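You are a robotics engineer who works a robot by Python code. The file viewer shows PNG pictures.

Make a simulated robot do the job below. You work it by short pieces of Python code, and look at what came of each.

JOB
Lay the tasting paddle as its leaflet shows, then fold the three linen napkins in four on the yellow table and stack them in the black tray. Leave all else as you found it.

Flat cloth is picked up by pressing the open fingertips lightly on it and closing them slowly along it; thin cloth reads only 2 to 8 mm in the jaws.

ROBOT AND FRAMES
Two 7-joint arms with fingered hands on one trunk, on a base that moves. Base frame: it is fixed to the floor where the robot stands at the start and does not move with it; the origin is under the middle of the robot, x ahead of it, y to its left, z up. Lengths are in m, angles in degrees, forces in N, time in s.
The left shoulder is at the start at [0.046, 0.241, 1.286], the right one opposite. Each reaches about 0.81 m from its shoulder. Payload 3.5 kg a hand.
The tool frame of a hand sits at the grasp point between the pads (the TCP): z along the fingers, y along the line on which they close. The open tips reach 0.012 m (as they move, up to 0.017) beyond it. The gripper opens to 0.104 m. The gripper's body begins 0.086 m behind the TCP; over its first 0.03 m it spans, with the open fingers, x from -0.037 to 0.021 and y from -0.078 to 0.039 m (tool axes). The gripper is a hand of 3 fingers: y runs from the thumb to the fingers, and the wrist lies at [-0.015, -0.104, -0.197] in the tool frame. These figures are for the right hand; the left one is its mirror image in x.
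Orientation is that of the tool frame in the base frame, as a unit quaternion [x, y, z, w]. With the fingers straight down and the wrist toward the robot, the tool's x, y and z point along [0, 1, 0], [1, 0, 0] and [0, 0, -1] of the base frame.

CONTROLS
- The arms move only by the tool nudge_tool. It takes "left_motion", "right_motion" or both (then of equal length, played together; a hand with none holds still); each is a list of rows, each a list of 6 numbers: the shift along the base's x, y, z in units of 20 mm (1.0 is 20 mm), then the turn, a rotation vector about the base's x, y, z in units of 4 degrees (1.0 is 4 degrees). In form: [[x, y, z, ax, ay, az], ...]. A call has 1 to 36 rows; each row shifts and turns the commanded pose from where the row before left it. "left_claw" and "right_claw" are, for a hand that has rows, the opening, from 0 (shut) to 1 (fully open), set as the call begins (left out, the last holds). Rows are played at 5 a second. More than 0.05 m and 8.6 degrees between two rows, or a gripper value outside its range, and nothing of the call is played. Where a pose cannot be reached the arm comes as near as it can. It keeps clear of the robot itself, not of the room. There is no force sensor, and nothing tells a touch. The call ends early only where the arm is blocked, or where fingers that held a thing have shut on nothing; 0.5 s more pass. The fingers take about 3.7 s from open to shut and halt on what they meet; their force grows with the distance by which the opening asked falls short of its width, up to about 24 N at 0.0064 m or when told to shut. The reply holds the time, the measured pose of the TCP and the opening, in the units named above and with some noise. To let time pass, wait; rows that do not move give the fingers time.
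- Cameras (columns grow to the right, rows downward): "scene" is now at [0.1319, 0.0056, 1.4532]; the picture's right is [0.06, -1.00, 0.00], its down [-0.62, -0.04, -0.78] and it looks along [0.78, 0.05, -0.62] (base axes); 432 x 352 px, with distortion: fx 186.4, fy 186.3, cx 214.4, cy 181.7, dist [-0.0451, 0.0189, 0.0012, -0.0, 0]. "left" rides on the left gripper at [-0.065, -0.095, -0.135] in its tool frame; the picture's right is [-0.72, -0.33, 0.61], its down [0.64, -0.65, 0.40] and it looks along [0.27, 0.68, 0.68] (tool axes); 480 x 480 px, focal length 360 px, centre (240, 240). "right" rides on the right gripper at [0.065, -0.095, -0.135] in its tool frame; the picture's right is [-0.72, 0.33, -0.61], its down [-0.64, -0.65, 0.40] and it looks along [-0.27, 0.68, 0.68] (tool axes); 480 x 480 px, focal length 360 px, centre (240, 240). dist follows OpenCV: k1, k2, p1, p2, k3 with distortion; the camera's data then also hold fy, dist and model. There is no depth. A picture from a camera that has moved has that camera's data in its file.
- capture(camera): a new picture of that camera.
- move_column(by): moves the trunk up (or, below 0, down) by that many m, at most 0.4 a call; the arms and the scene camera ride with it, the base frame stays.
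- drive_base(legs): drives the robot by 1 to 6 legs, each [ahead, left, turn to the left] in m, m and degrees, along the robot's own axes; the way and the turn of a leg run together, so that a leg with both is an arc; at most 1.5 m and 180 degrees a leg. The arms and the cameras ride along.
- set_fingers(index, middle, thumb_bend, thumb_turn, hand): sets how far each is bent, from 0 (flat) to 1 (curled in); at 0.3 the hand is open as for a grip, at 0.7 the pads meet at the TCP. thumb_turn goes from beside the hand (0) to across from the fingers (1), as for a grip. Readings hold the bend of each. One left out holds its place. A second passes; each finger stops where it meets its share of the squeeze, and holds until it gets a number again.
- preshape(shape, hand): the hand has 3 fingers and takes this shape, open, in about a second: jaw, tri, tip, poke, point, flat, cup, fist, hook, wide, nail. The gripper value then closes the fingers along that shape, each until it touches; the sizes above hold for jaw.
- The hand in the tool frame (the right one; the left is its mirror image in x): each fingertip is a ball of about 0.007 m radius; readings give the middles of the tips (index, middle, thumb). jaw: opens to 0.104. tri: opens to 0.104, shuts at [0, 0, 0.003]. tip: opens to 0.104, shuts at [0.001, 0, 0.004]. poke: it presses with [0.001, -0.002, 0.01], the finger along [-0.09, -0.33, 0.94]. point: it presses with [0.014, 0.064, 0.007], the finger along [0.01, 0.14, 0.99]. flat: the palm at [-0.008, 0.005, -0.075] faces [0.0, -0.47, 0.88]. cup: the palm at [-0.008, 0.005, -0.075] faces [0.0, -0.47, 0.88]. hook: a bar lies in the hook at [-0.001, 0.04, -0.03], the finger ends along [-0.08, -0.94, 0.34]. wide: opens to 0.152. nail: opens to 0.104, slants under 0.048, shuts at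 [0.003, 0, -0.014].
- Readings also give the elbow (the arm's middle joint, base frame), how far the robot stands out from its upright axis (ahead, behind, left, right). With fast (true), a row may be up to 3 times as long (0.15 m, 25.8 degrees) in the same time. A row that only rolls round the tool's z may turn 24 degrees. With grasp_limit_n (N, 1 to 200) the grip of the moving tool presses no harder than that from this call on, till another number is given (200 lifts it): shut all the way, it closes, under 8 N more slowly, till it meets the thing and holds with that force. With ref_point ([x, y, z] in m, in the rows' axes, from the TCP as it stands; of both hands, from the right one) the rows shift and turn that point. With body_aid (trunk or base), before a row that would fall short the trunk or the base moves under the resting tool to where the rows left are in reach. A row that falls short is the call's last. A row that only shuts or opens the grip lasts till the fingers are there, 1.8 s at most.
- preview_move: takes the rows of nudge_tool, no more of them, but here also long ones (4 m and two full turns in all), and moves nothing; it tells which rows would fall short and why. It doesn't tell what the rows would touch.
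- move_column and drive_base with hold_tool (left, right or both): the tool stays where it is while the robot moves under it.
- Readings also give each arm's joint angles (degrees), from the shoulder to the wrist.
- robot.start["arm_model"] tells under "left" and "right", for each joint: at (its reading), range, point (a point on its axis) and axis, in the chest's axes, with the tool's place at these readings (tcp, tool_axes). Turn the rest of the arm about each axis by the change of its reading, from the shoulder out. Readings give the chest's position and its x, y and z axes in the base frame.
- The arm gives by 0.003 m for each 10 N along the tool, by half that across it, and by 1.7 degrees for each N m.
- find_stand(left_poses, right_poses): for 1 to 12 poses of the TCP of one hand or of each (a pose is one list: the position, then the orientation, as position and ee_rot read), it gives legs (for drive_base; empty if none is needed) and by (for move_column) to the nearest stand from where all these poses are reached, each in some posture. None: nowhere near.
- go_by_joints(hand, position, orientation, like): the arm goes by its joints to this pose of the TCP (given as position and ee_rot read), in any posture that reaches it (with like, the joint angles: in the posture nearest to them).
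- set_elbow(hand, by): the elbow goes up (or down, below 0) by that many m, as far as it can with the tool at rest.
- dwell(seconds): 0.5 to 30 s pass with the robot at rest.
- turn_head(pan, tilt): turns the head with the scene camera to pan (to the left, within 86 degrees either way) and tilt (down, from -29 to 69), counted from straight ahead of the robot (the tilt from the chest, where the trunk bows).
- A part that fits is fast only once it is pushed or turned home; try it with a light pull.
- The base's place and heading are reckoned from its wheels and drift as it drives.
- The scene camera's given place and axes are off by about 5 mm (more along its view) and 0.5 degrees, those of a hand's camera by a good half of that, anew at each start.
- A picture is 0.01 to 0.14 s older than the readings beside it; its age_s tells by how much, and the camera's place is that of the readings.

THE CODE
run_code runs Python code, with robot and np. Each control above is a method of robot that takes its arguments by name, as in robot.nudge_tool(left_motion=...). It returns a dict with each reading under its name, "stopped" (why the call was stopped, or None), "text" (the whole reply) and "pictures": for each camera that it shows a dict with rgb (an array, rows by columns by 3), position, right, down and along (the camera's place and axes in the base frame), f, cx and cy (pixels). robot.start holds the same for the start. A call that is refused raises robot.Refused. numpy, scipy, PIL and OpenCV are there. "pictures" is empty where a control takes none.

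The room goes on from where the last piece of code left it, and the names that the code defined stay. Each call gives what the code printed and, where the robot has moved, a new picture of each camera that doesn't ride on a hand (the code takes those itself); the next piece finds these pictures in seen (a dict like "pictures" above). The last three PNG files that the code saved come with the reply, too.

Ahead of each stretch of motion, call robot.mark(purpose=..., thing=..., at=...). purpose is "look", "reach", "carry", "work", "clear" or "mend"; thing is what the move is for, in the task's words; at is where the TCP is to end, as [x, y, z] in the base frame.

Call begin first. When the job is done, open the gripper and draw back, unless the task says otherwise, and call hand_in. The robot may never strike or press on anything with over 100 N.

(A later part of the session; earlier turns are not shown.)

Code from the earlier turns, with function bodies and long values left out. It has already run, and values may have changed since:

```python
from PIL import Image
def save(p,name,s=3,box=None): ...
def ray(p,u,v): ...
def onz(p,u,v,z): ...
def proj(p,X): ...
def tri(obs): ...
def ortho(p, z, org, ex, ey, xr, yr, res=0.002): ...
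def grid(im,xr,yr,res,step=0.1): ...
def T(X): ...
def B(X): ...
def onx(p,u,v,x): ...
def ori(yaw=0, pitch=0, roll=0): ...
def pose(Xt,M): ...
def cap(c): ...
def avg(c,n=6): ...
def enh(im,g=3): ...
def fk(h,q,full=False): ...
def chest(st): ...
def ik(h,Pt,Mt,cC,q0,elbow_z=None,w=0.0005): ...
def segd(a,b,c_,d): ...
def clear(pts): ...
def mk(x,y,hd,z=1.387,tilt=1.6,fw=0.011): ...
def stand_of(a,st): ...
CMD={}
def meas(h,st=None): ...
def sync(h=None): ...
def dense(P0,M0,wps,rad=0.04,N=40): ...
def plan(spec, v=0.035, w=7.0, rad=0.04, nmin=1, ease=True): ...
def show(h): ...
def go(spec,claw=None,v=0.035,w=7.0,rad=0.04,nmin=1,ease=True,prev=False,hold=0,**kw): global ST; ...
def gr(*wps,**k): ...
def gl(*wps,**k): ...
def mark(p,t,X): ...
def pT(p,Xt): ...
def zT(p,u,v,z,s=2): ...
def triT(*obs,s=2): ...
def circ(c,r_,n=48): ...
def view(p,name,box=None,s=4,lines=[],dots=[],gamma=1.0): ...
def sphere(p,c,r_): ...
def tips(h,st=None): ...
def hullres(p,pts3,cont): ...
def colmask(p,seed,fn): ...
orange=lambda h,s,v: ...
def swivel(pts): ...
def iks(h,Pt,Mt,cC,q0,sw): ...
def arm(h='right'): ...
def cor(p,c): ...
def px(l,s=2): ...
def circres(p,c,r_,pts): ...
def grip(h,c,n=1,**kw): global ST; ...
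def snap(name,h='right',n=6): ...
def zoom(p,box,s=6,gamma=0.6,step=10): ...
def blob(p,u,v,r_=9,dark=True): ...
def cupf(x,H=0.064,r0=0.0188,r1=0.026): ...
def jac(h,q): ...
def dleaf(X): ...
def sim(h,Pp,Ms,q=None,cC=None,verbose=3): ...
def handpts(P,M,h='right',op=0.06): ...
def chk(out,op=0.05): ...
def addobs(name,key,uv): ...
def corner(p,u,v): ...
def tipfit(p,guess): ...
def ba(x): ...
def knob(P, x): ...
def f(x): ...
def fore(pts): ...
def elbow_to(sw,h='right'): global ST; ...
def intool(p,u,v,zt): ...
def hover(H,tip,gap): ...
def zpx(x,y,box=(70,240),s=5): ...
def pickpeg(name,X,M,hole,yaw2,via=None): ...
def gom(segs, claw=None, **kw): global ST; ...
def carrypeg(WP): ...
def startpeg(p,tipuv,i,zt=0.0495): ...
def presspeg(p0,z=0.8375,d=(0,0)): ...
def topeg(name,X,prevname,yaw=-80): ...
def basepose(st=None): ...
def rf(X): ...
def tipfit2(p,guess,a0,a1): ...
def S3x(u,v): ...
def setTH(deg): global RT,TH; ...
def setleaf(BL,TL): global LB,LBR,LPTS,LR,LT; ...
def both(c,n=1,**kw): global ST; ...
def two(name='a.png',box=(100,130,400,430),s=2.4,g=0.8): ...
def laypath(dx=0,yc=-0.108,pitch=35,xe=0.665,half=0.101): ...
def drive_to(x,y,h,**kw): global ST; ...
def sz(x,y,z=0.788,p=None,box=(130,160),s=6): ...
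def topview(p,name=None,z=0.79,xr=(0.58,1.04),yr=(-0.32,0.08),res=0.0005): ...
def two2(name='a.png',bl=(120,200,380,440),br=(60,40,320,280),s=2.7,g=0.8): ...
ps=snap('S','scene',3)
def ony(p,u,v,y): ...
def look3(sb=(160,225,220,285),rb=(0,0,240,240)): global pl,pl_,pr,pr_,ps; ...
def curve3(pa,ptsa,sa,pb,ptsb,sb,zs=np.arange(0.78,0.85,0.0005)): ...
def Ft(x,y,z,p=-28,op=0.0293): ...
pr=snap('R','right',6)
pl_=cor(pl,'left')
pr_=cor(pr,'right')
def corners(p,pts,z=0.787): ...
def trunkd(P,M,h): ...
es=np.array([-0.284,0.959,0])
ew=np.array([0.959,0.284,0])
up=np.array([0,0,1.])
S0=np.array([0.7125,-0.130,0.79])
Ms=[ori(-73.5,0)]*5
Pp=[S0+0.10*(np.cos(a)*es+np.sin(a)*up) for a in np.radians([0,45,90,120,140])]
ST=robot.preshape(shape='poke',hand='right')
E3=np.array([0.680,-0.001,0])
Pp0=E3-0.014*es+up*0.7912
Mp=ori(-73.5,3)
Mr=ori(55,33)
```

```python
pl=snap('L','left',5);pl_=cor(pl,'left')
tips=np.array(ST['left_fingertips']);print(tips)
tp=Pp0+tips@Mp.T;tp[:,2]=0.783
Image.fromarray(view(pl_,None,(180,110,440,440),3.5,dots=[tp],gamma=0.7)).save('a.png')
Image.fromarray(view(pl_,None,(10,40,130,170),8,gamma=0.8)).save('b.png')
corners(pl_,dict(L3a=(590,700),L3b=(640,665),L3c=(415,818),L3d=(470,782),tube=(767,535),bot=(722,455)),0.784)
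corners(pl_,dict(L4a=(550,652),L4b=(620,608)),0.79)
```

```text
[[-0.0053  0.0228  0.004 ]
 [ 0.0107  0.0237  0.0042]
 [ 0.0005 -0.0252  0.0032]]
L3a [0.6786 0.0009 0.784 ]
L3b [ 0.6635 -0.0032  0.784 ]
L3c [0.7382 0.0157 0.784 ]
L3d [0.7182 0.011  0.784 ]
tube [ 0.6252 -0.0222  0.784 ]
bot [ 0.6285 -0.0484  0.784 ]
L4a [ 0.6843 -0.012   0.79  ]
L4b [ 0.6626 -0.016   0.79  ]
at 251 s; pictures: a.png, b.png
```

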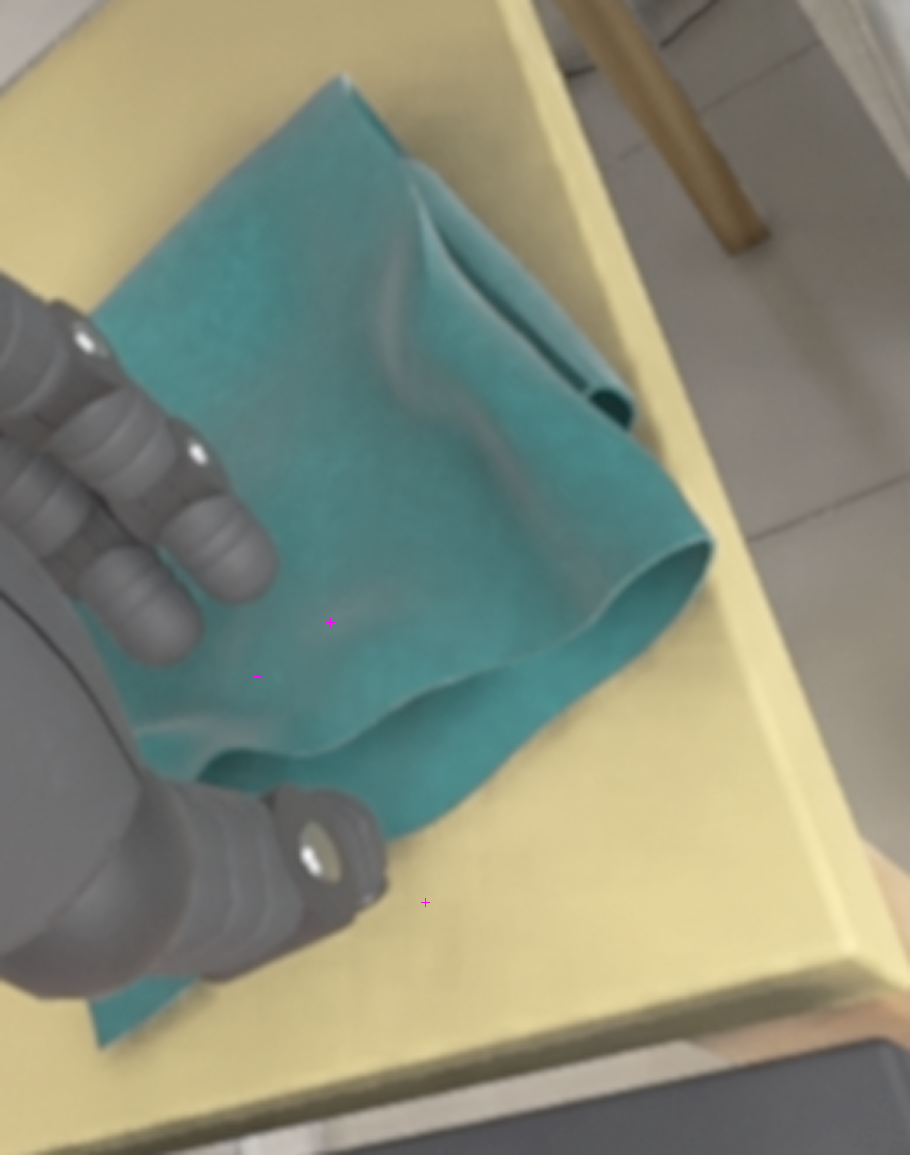

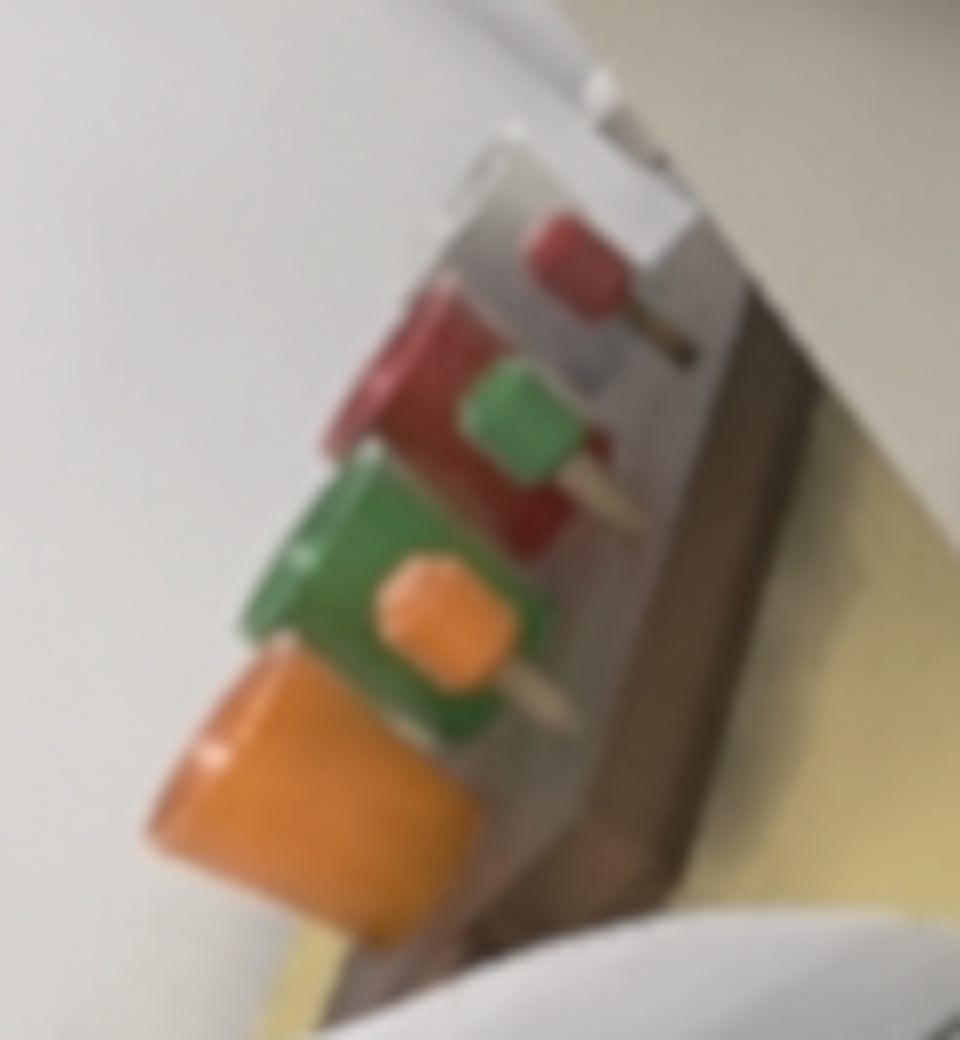

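```python
P1=Pp0+0.002*es
mark('mend','top half of the teal napkin',P1-0.0165*es)
gl((P1,Mp),v=0.008)
gl((P1-0.0165*es,Mp),v=0.0027,ease=False,claw=0,grasp_limit_n=12,hold=2)
print(ST['left_fingertips'])
S0=np.array([0.7135,-0.131,0.79])
arc=lambda a,r=0.10,S=None:(S0 if S is None else S)+r*(np.cos(np.radians(a))*es+np.sin(np.radians(a))*up)
print(CMD['left'][0],arc(0))
gl((arc(15,0.101),ori(-73.5,3)),(arc(35),ori(-73.5,3)),v=0.012)
look3(sb=(165,225,225,285),rb=(40,100,280,340))
```

```text
left P [ 0.6835 -0.0143  0.7928] yaw/pitch/roll [-73.5   3.1   0.1] err [ 0.1 -1.8  1.6] mm 0.1 w 0.0348 elb [0.548 0.301 1.139] q [ 48.  44. -95.  96.  64. -21. -21.] chest z 1.3094
left P [ 0.688  -0.0297  0.7934] yaw/pitch/roll [-73.5   3.1   0.1] err [-0.1 -1.4  2.2] mm 0.1 w 0.0 elb [0.552 0.291 1.133] q [ 48.  42. -94.  95.  62. -22. -18.] chest z 1.3093
[[-0.0047, 0.0004, 0.0031], [0.0106, 0.0012, 0.0043], [0.0002, -0.0111, 0.0037]]
[ 0.6881 -0.0283  0.7912] [ 0.6851 -0.0351  0.79  ]
left P [ 0.6898 -0.0534  0.8467] yaw/pitch/roll [-73.5   3.1   0.1] err [-0.5 -0.9 -0.7] mm 0.1 w 0.0 elb [0.557 0.294 1.141] q [ 50.  43. -89. 105.  56. -32.  -8.] chest z 1.3093
at 256 s; pictures: scene, s.png, a.png
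```

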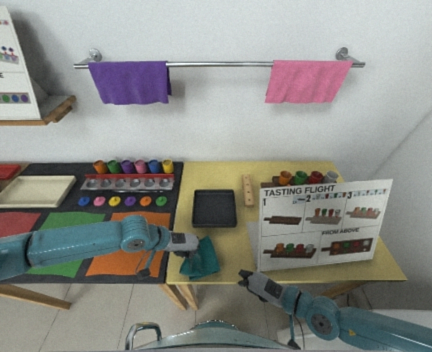

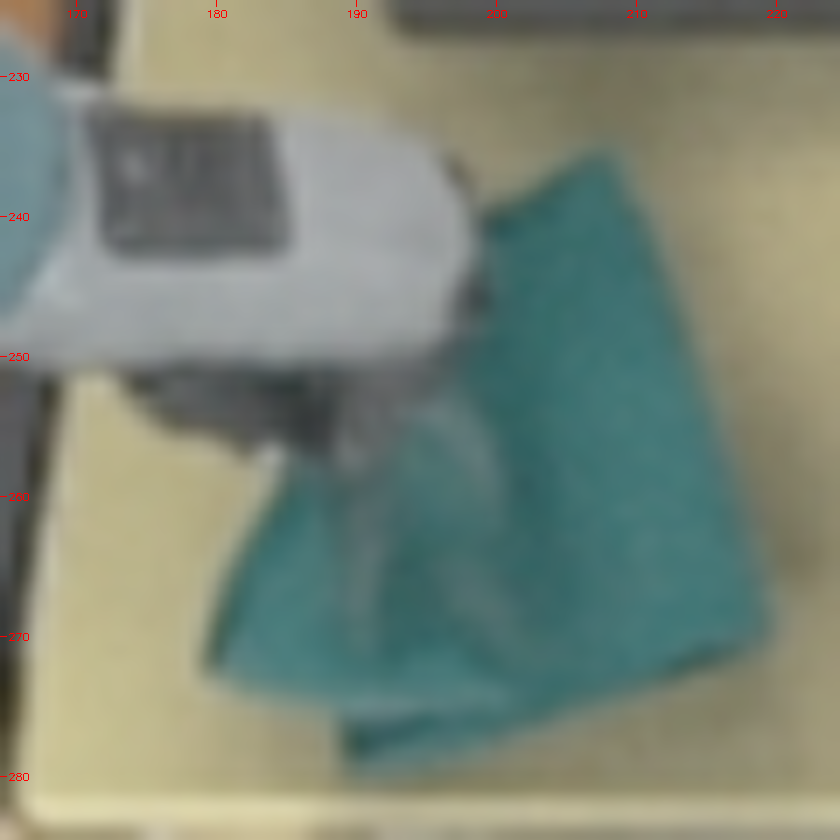

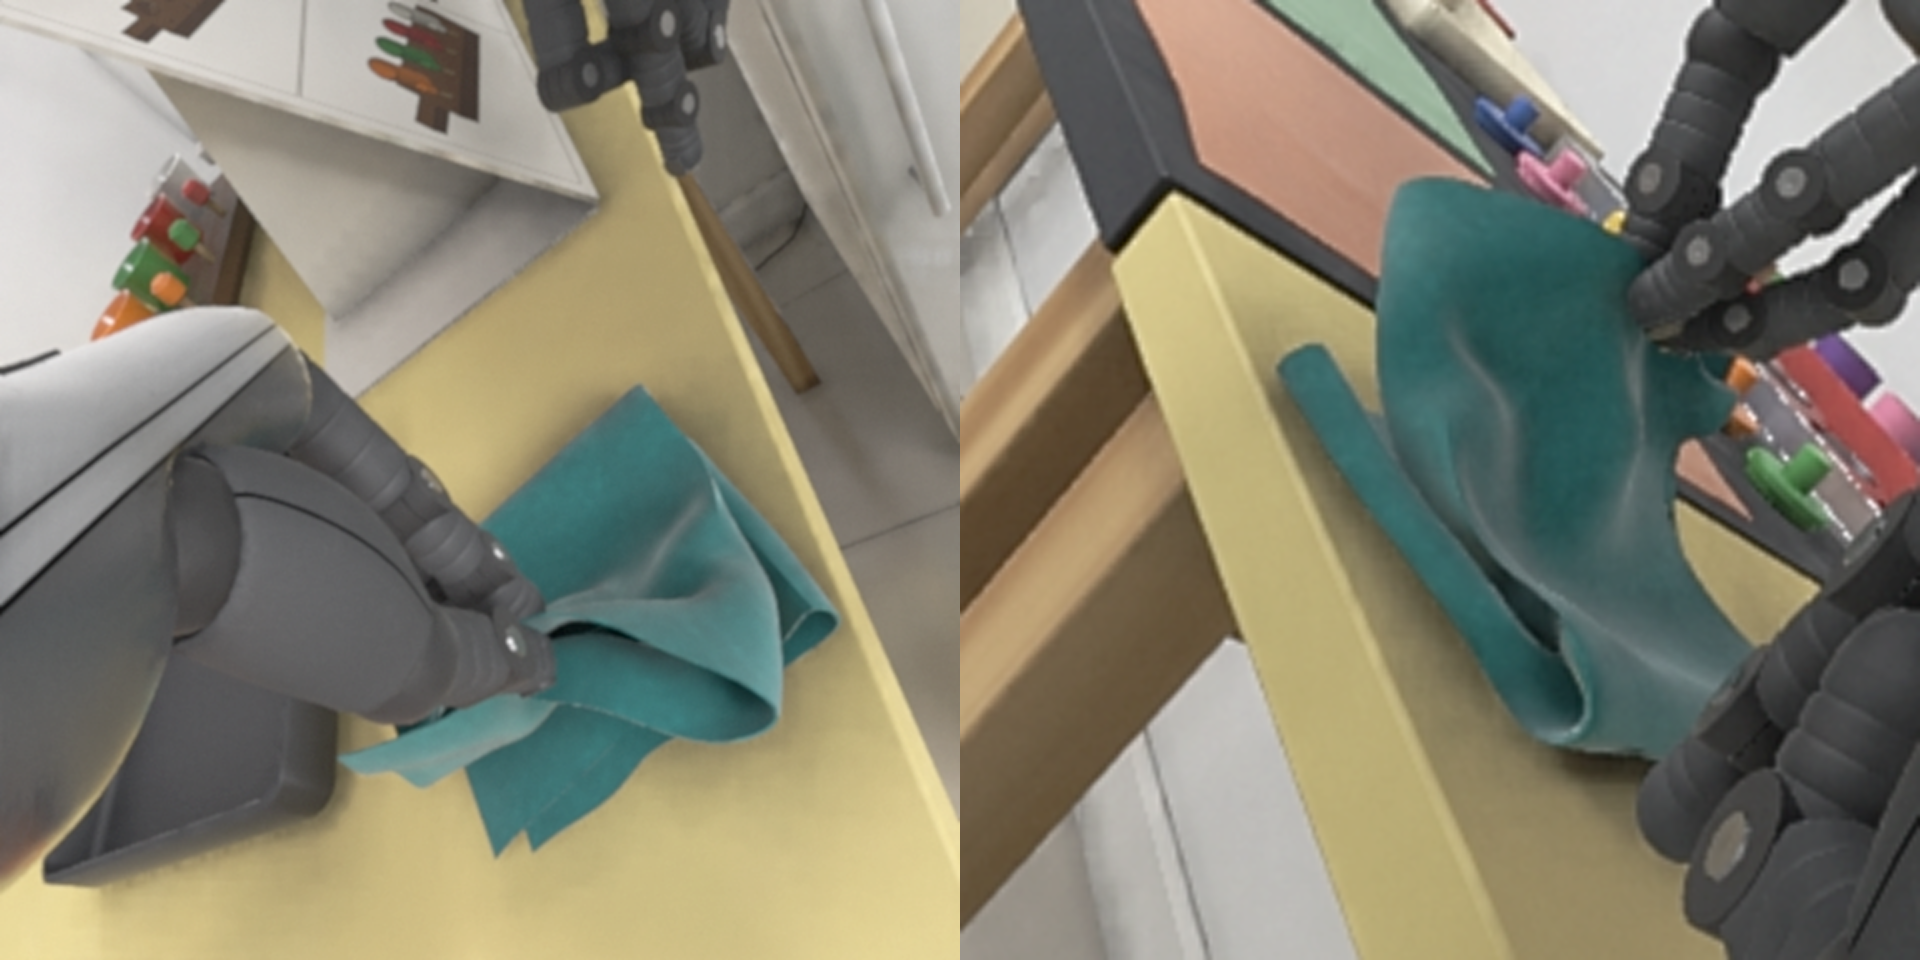

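```python
mark('mend','second fold of the teal napkin',arc(133,0.098))
gl(*[(arc(a,r),ori(-73.5,p)) for a,r,p in ((55,0.101,3),(75,0.102,2),(95,0.102,0),(115,0.101,-2),(133,0.098,-4))],v=0.016,rad=0.015)
look3(sb=(180,220,245,285),rb=(40,100,280,340))
```

```text
left P [ 0.7316 -0.1961  0.8611] yaw/pitch/roll [-73.7  -3.7  -0.1] err [-0.9 -1.  -0.6] mm 0.3 w 0.0 elb [0.622 0.15  1.127] q [ 56.  13. -88.  84.  54. -47.  -0.] chest z 1.3098
at 259 s; pictures: scene, s.png, a.png
```

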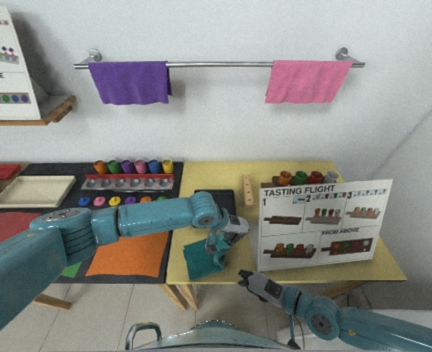

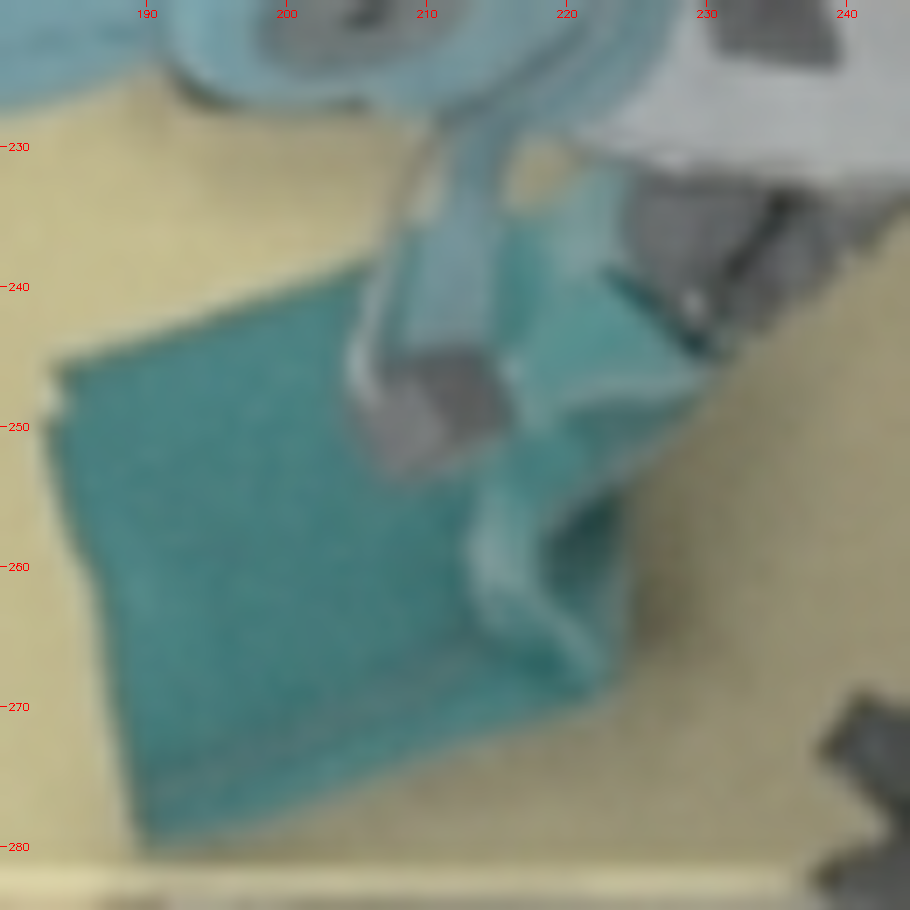

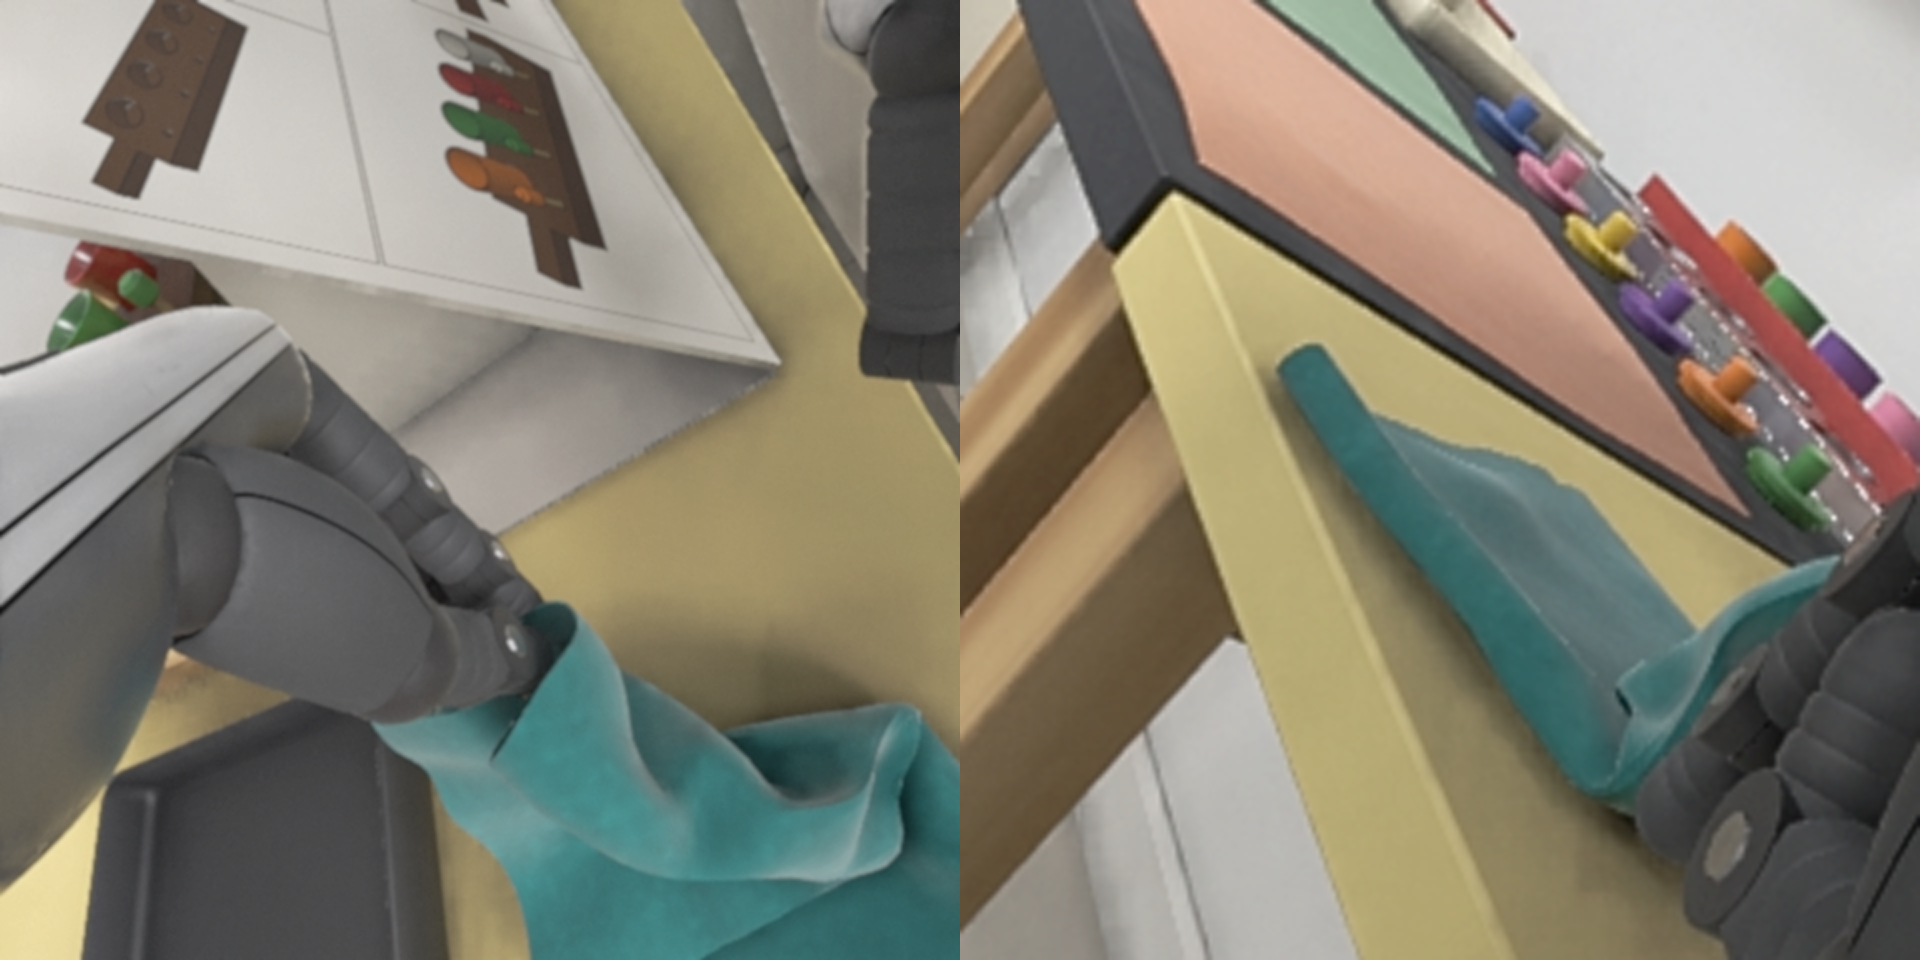

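```python
def R4(u,v): return ((u-960+.5)/4-.5+40,(v+.5)/4-.5+100)
def L2(u,v): return ((u+.5)/2-.5,(v+.5)/2-.5)
X,e=tri([(pl_,*L2(917,712)),(pr_,*R4(1618,800))]);print(T(X),e)
for z in (0.785,0.79,0.795): print(z,zT(pl_,917,712,z).round(4),T(onz(ps,223,268,z)).round(4),T(onz(ps,190,279.5,z)).round(4),T(onz(pr_,*R4(1283,372),z)).round(4))
print(zT(pl_,730,738,0.79))
Image.fromarray(view(pr,None,(150,210,270,330),8,gamma=0.6)).save('a.png')
Image.fromarray(view(pl,None,(220,280,480,480),4,gamma=0.6)).save('b.png')
```

```text
[ 0.6631 -0.1632  0.788 ] [0.0003, 0.0003]
0.785 [ 0.6632 -0.1634  0.785 ] [ 0.664  -0.1604  0.785 ] [ 0.6277 -0.0489  0.785 ] [ 0.6289 -0.0503  0.785 ]
0.79 [ 0.6628 -0.1626  0.79  ] [ 0.6625 -0.1602  0.79  ] [ 0.6264 -0.0495  0.79  ] [ 0.6209 -0.0629  0.79  ]
0.795 [ 0.6624 -0.1619  0.795 ] [ 0.6609 -0.1599  0.795 ] [ 0.6252 -0.0501  0.795 ] [ 0.6128 -0.0756  0.795 ]
[ 0.7092 -0.1686  0.79  ]
at 259 s; pictures: a.png, b.png
```

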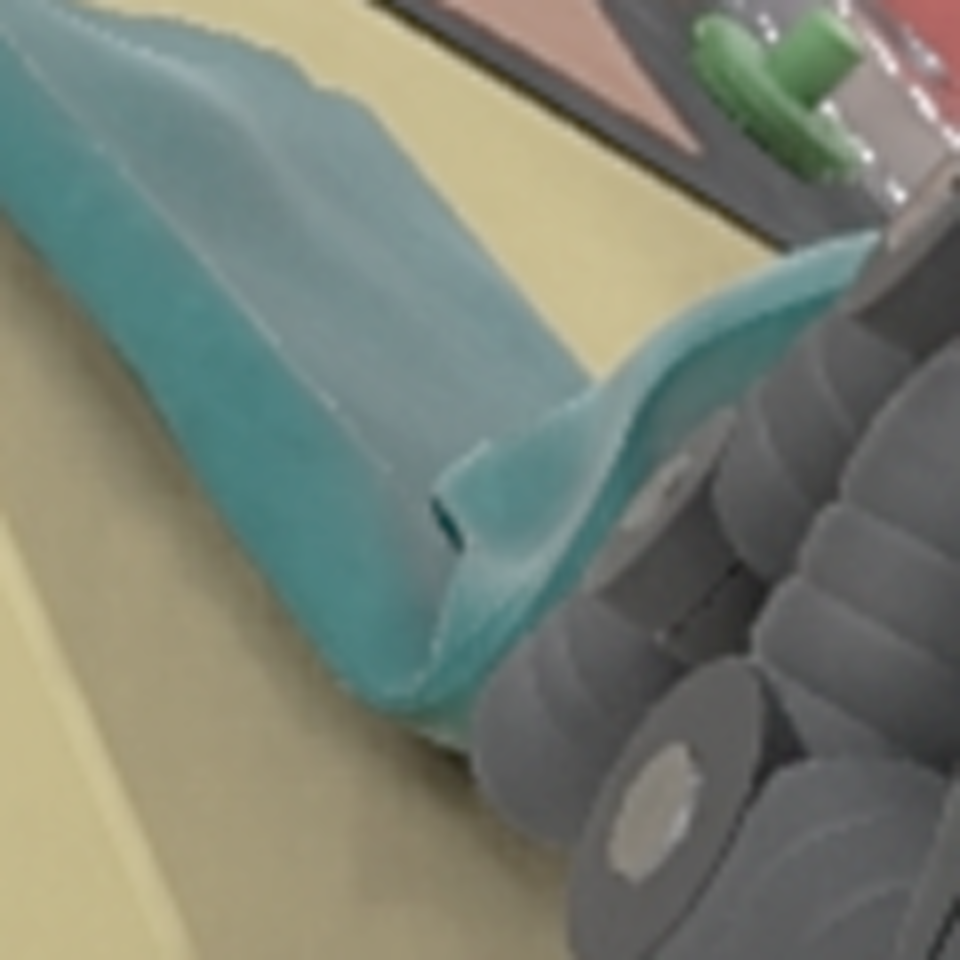

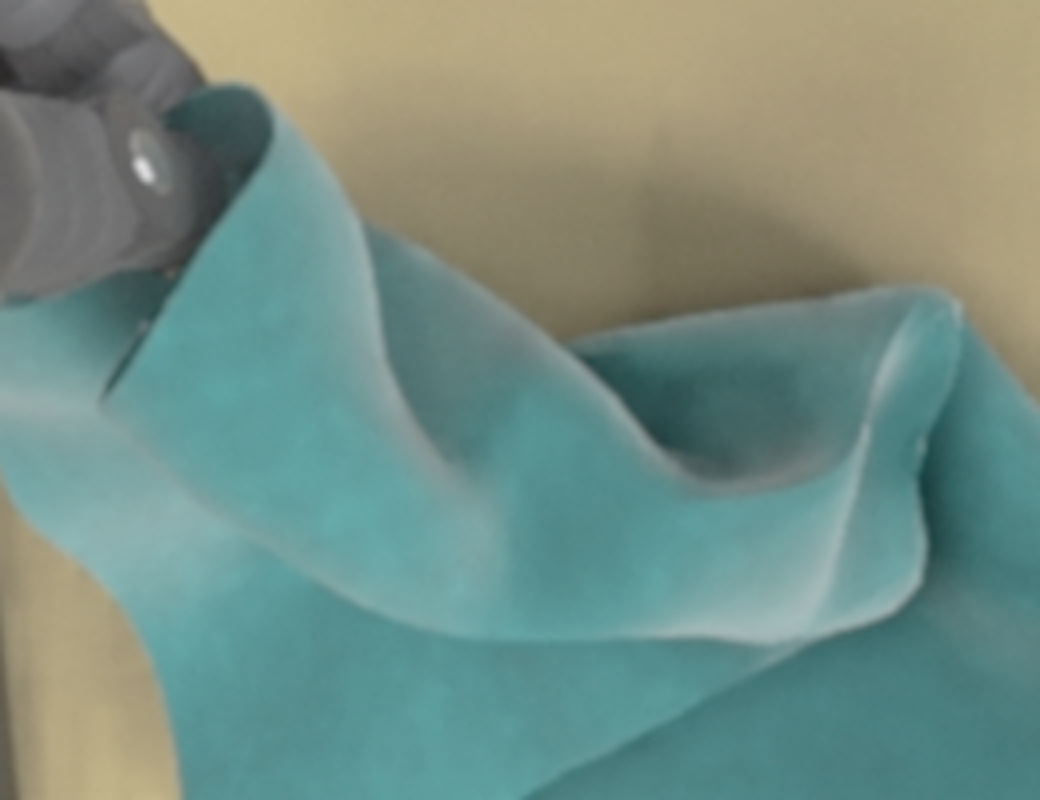

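```python
S1=S0-0.013*es
mark('work','second fold of the teal napkin',arc(12,0.089,S1))
gl(*[(arc(a,r,S1),ori(-73.5,p)) for a,r,p in ((115,0.088,0),(95,0.086,3),(70,0.085,6),(45,0.086,9),(25,0.088,12),(14,0.089,14))],v=0.014,rad=0.015)
look3(sb=(175,220,240,285),rb=(40,100,280,340))
```

```text
left P [ 0.6919 -0.0619  0.811 ] yaw/pitch/roll [-73.5  14.   -0. ] err [-0.7 -1.2 -0.5] mm 0.1 w 0.0 elb [0.563 0.288 1.142] q [  52.   41. -102.   95.   76.   -7.  -29.] chest z 1.3098
at 263 s; pictures: scene, s.png, a.png
```

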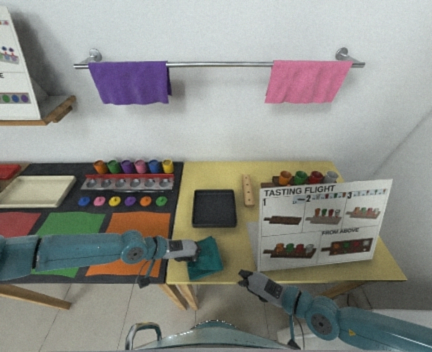

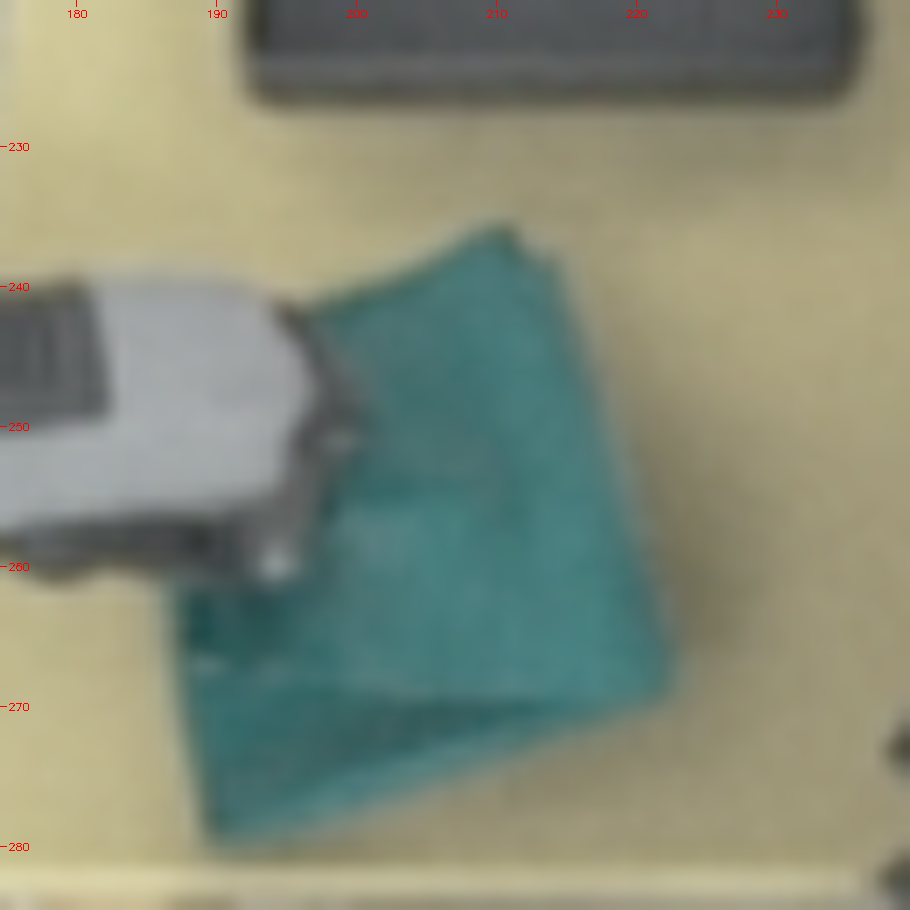

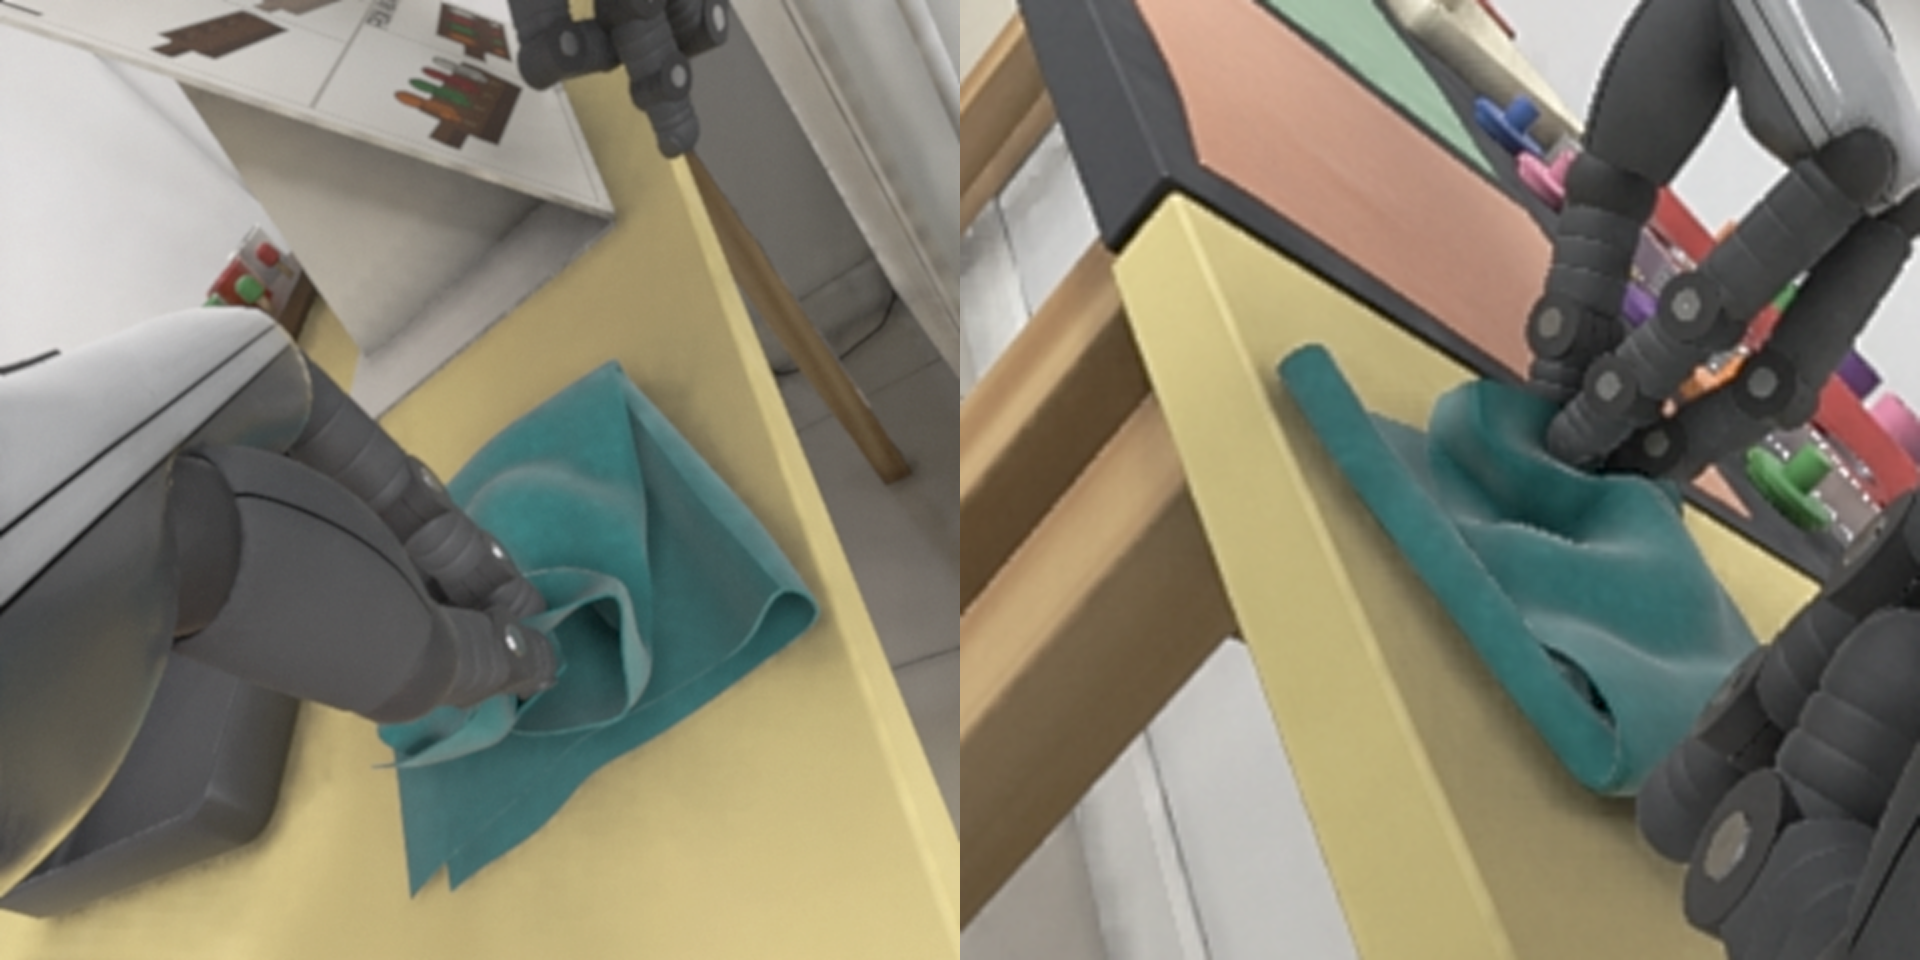

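```python
P=CMD['left'][0]+0.014*es-0.008*ew+0.004*up
mark('work','second fold of the teal napkin',P)
gl((P,ori(-73.5,18)),v=0.006)
look3(sb=(175,220,240,285),rb=(40,100,280,340))
Image.fromarray(view(pl,None,(170,150,440,470),3.5,gamma=0.6)).save('b.png')
```

```text
left P [ 0.6812 -0.0502  0.8154] yaw/pitch/roll [-73.4  17.9   0.1] err [ 0.2 -0.7 -0.1] mm 0.2 w 0.0 elb [0.527 0.305 1.126] q [ 42.  45. -90.  96. 101. -10. -60.] chest z 1.3099
at 264 s; pictures: scene, s.png, a.png, b.png
```

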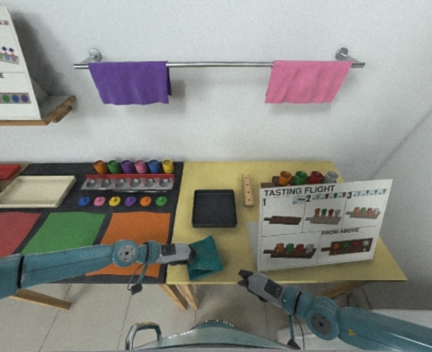

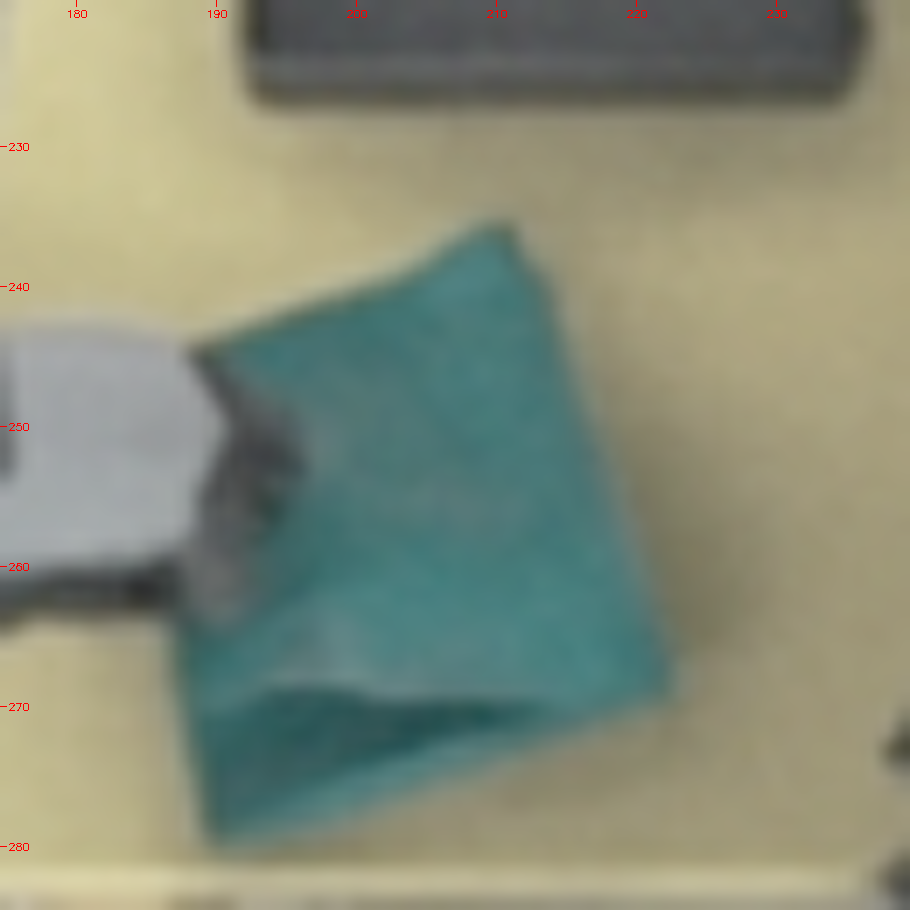

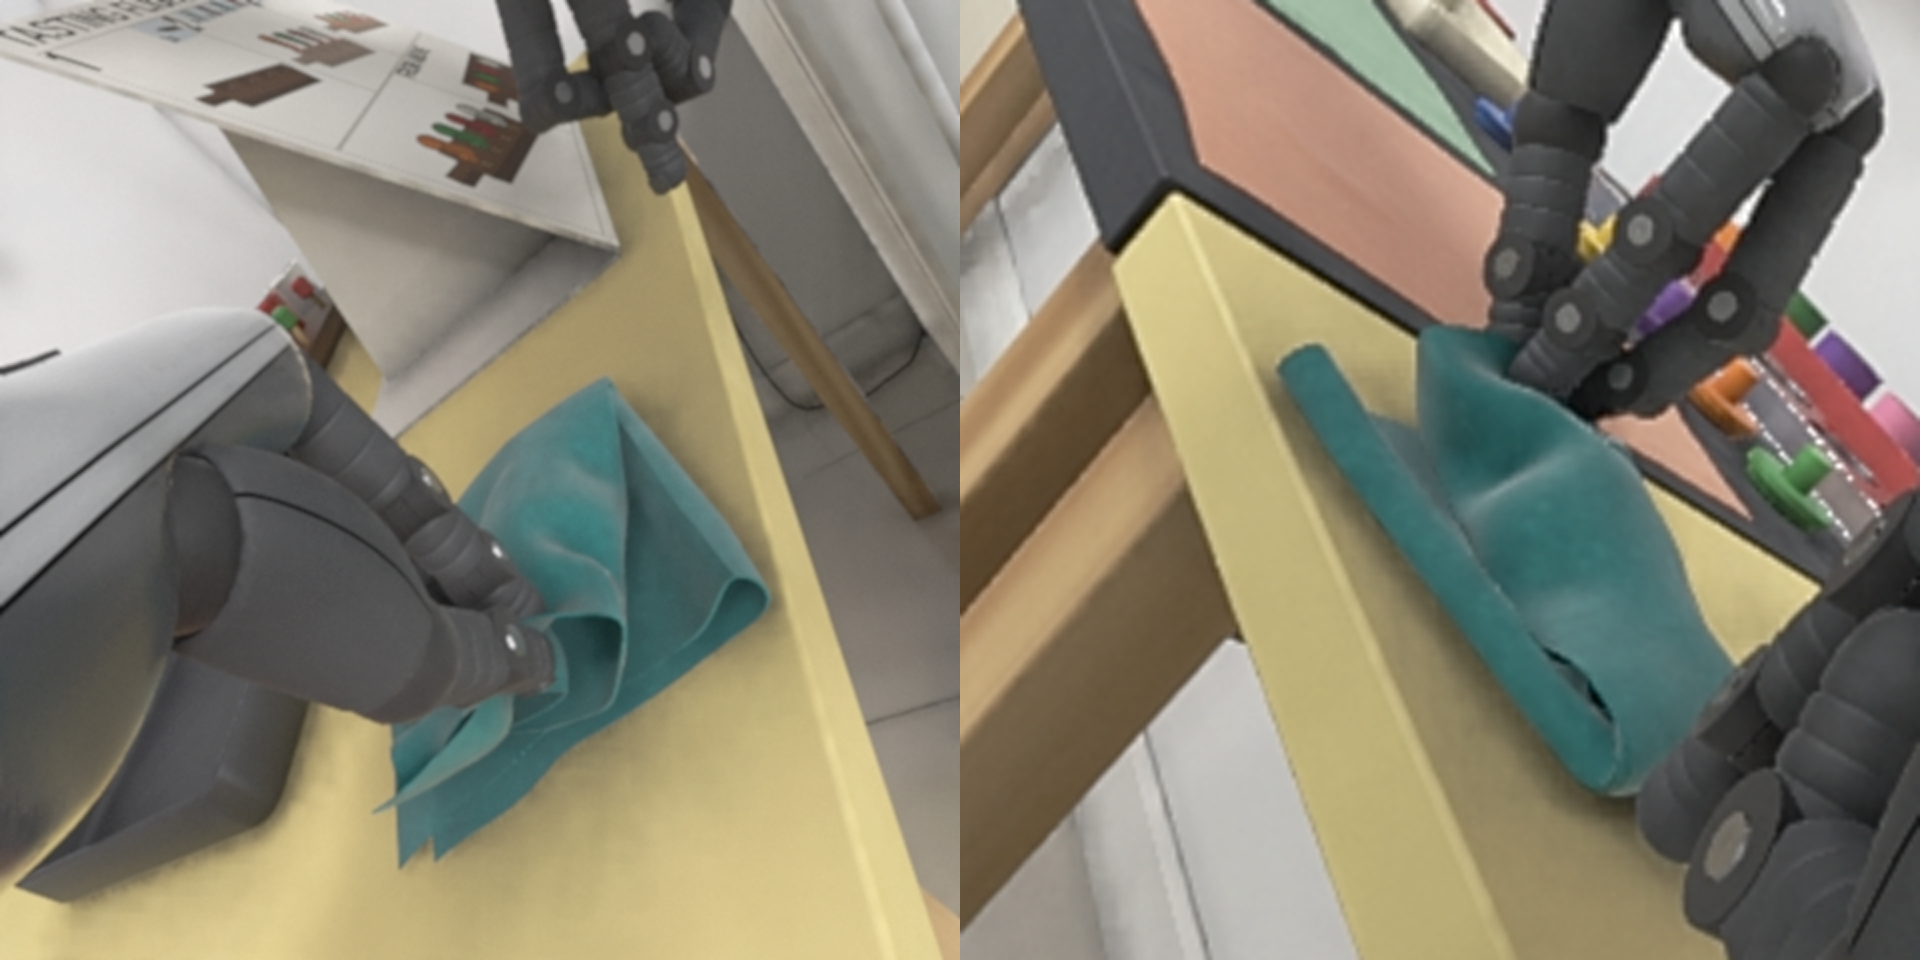

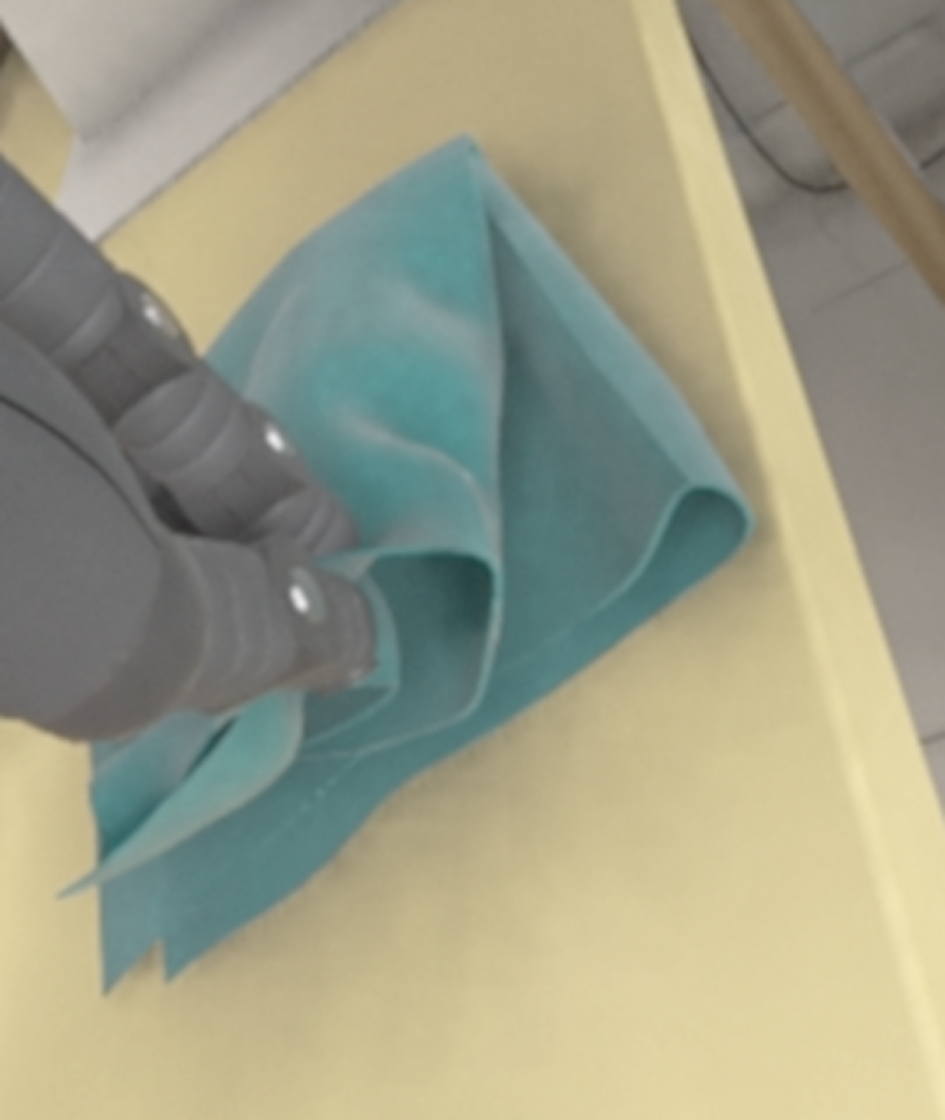

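```python
P=arc(42,0.094,S1)-0.024*ew
mark('mend','pleat in the teal napkin',P)
gl((arc(32,0.098,S1)-0.012*ew,ori(-73.5,8)),(P,ori(-73.5,-2)),v=0.012,w=5,rad=0.015)
look3(sb=(175,220,240,285),rb=(40,100,280,340))
Image.fromarray(view(pl,None,(170,150,440,470),3.5,gamma=0.6)).save('b.png')
```

```text
left P [ 0.6742 -0.084   0.8526] yaw/pitch/roll [-73.6  -1.9   0.3] err [-0.1 -0.7 -0.3] mm 0.3 w 0.0 elb [0.576 0.268 1.136] q [ 52.  37. -91. 107.  47. -42.   4.] chest z 1.3099
at 266 s; pictures: scene, s.png, a.png, b.png
```

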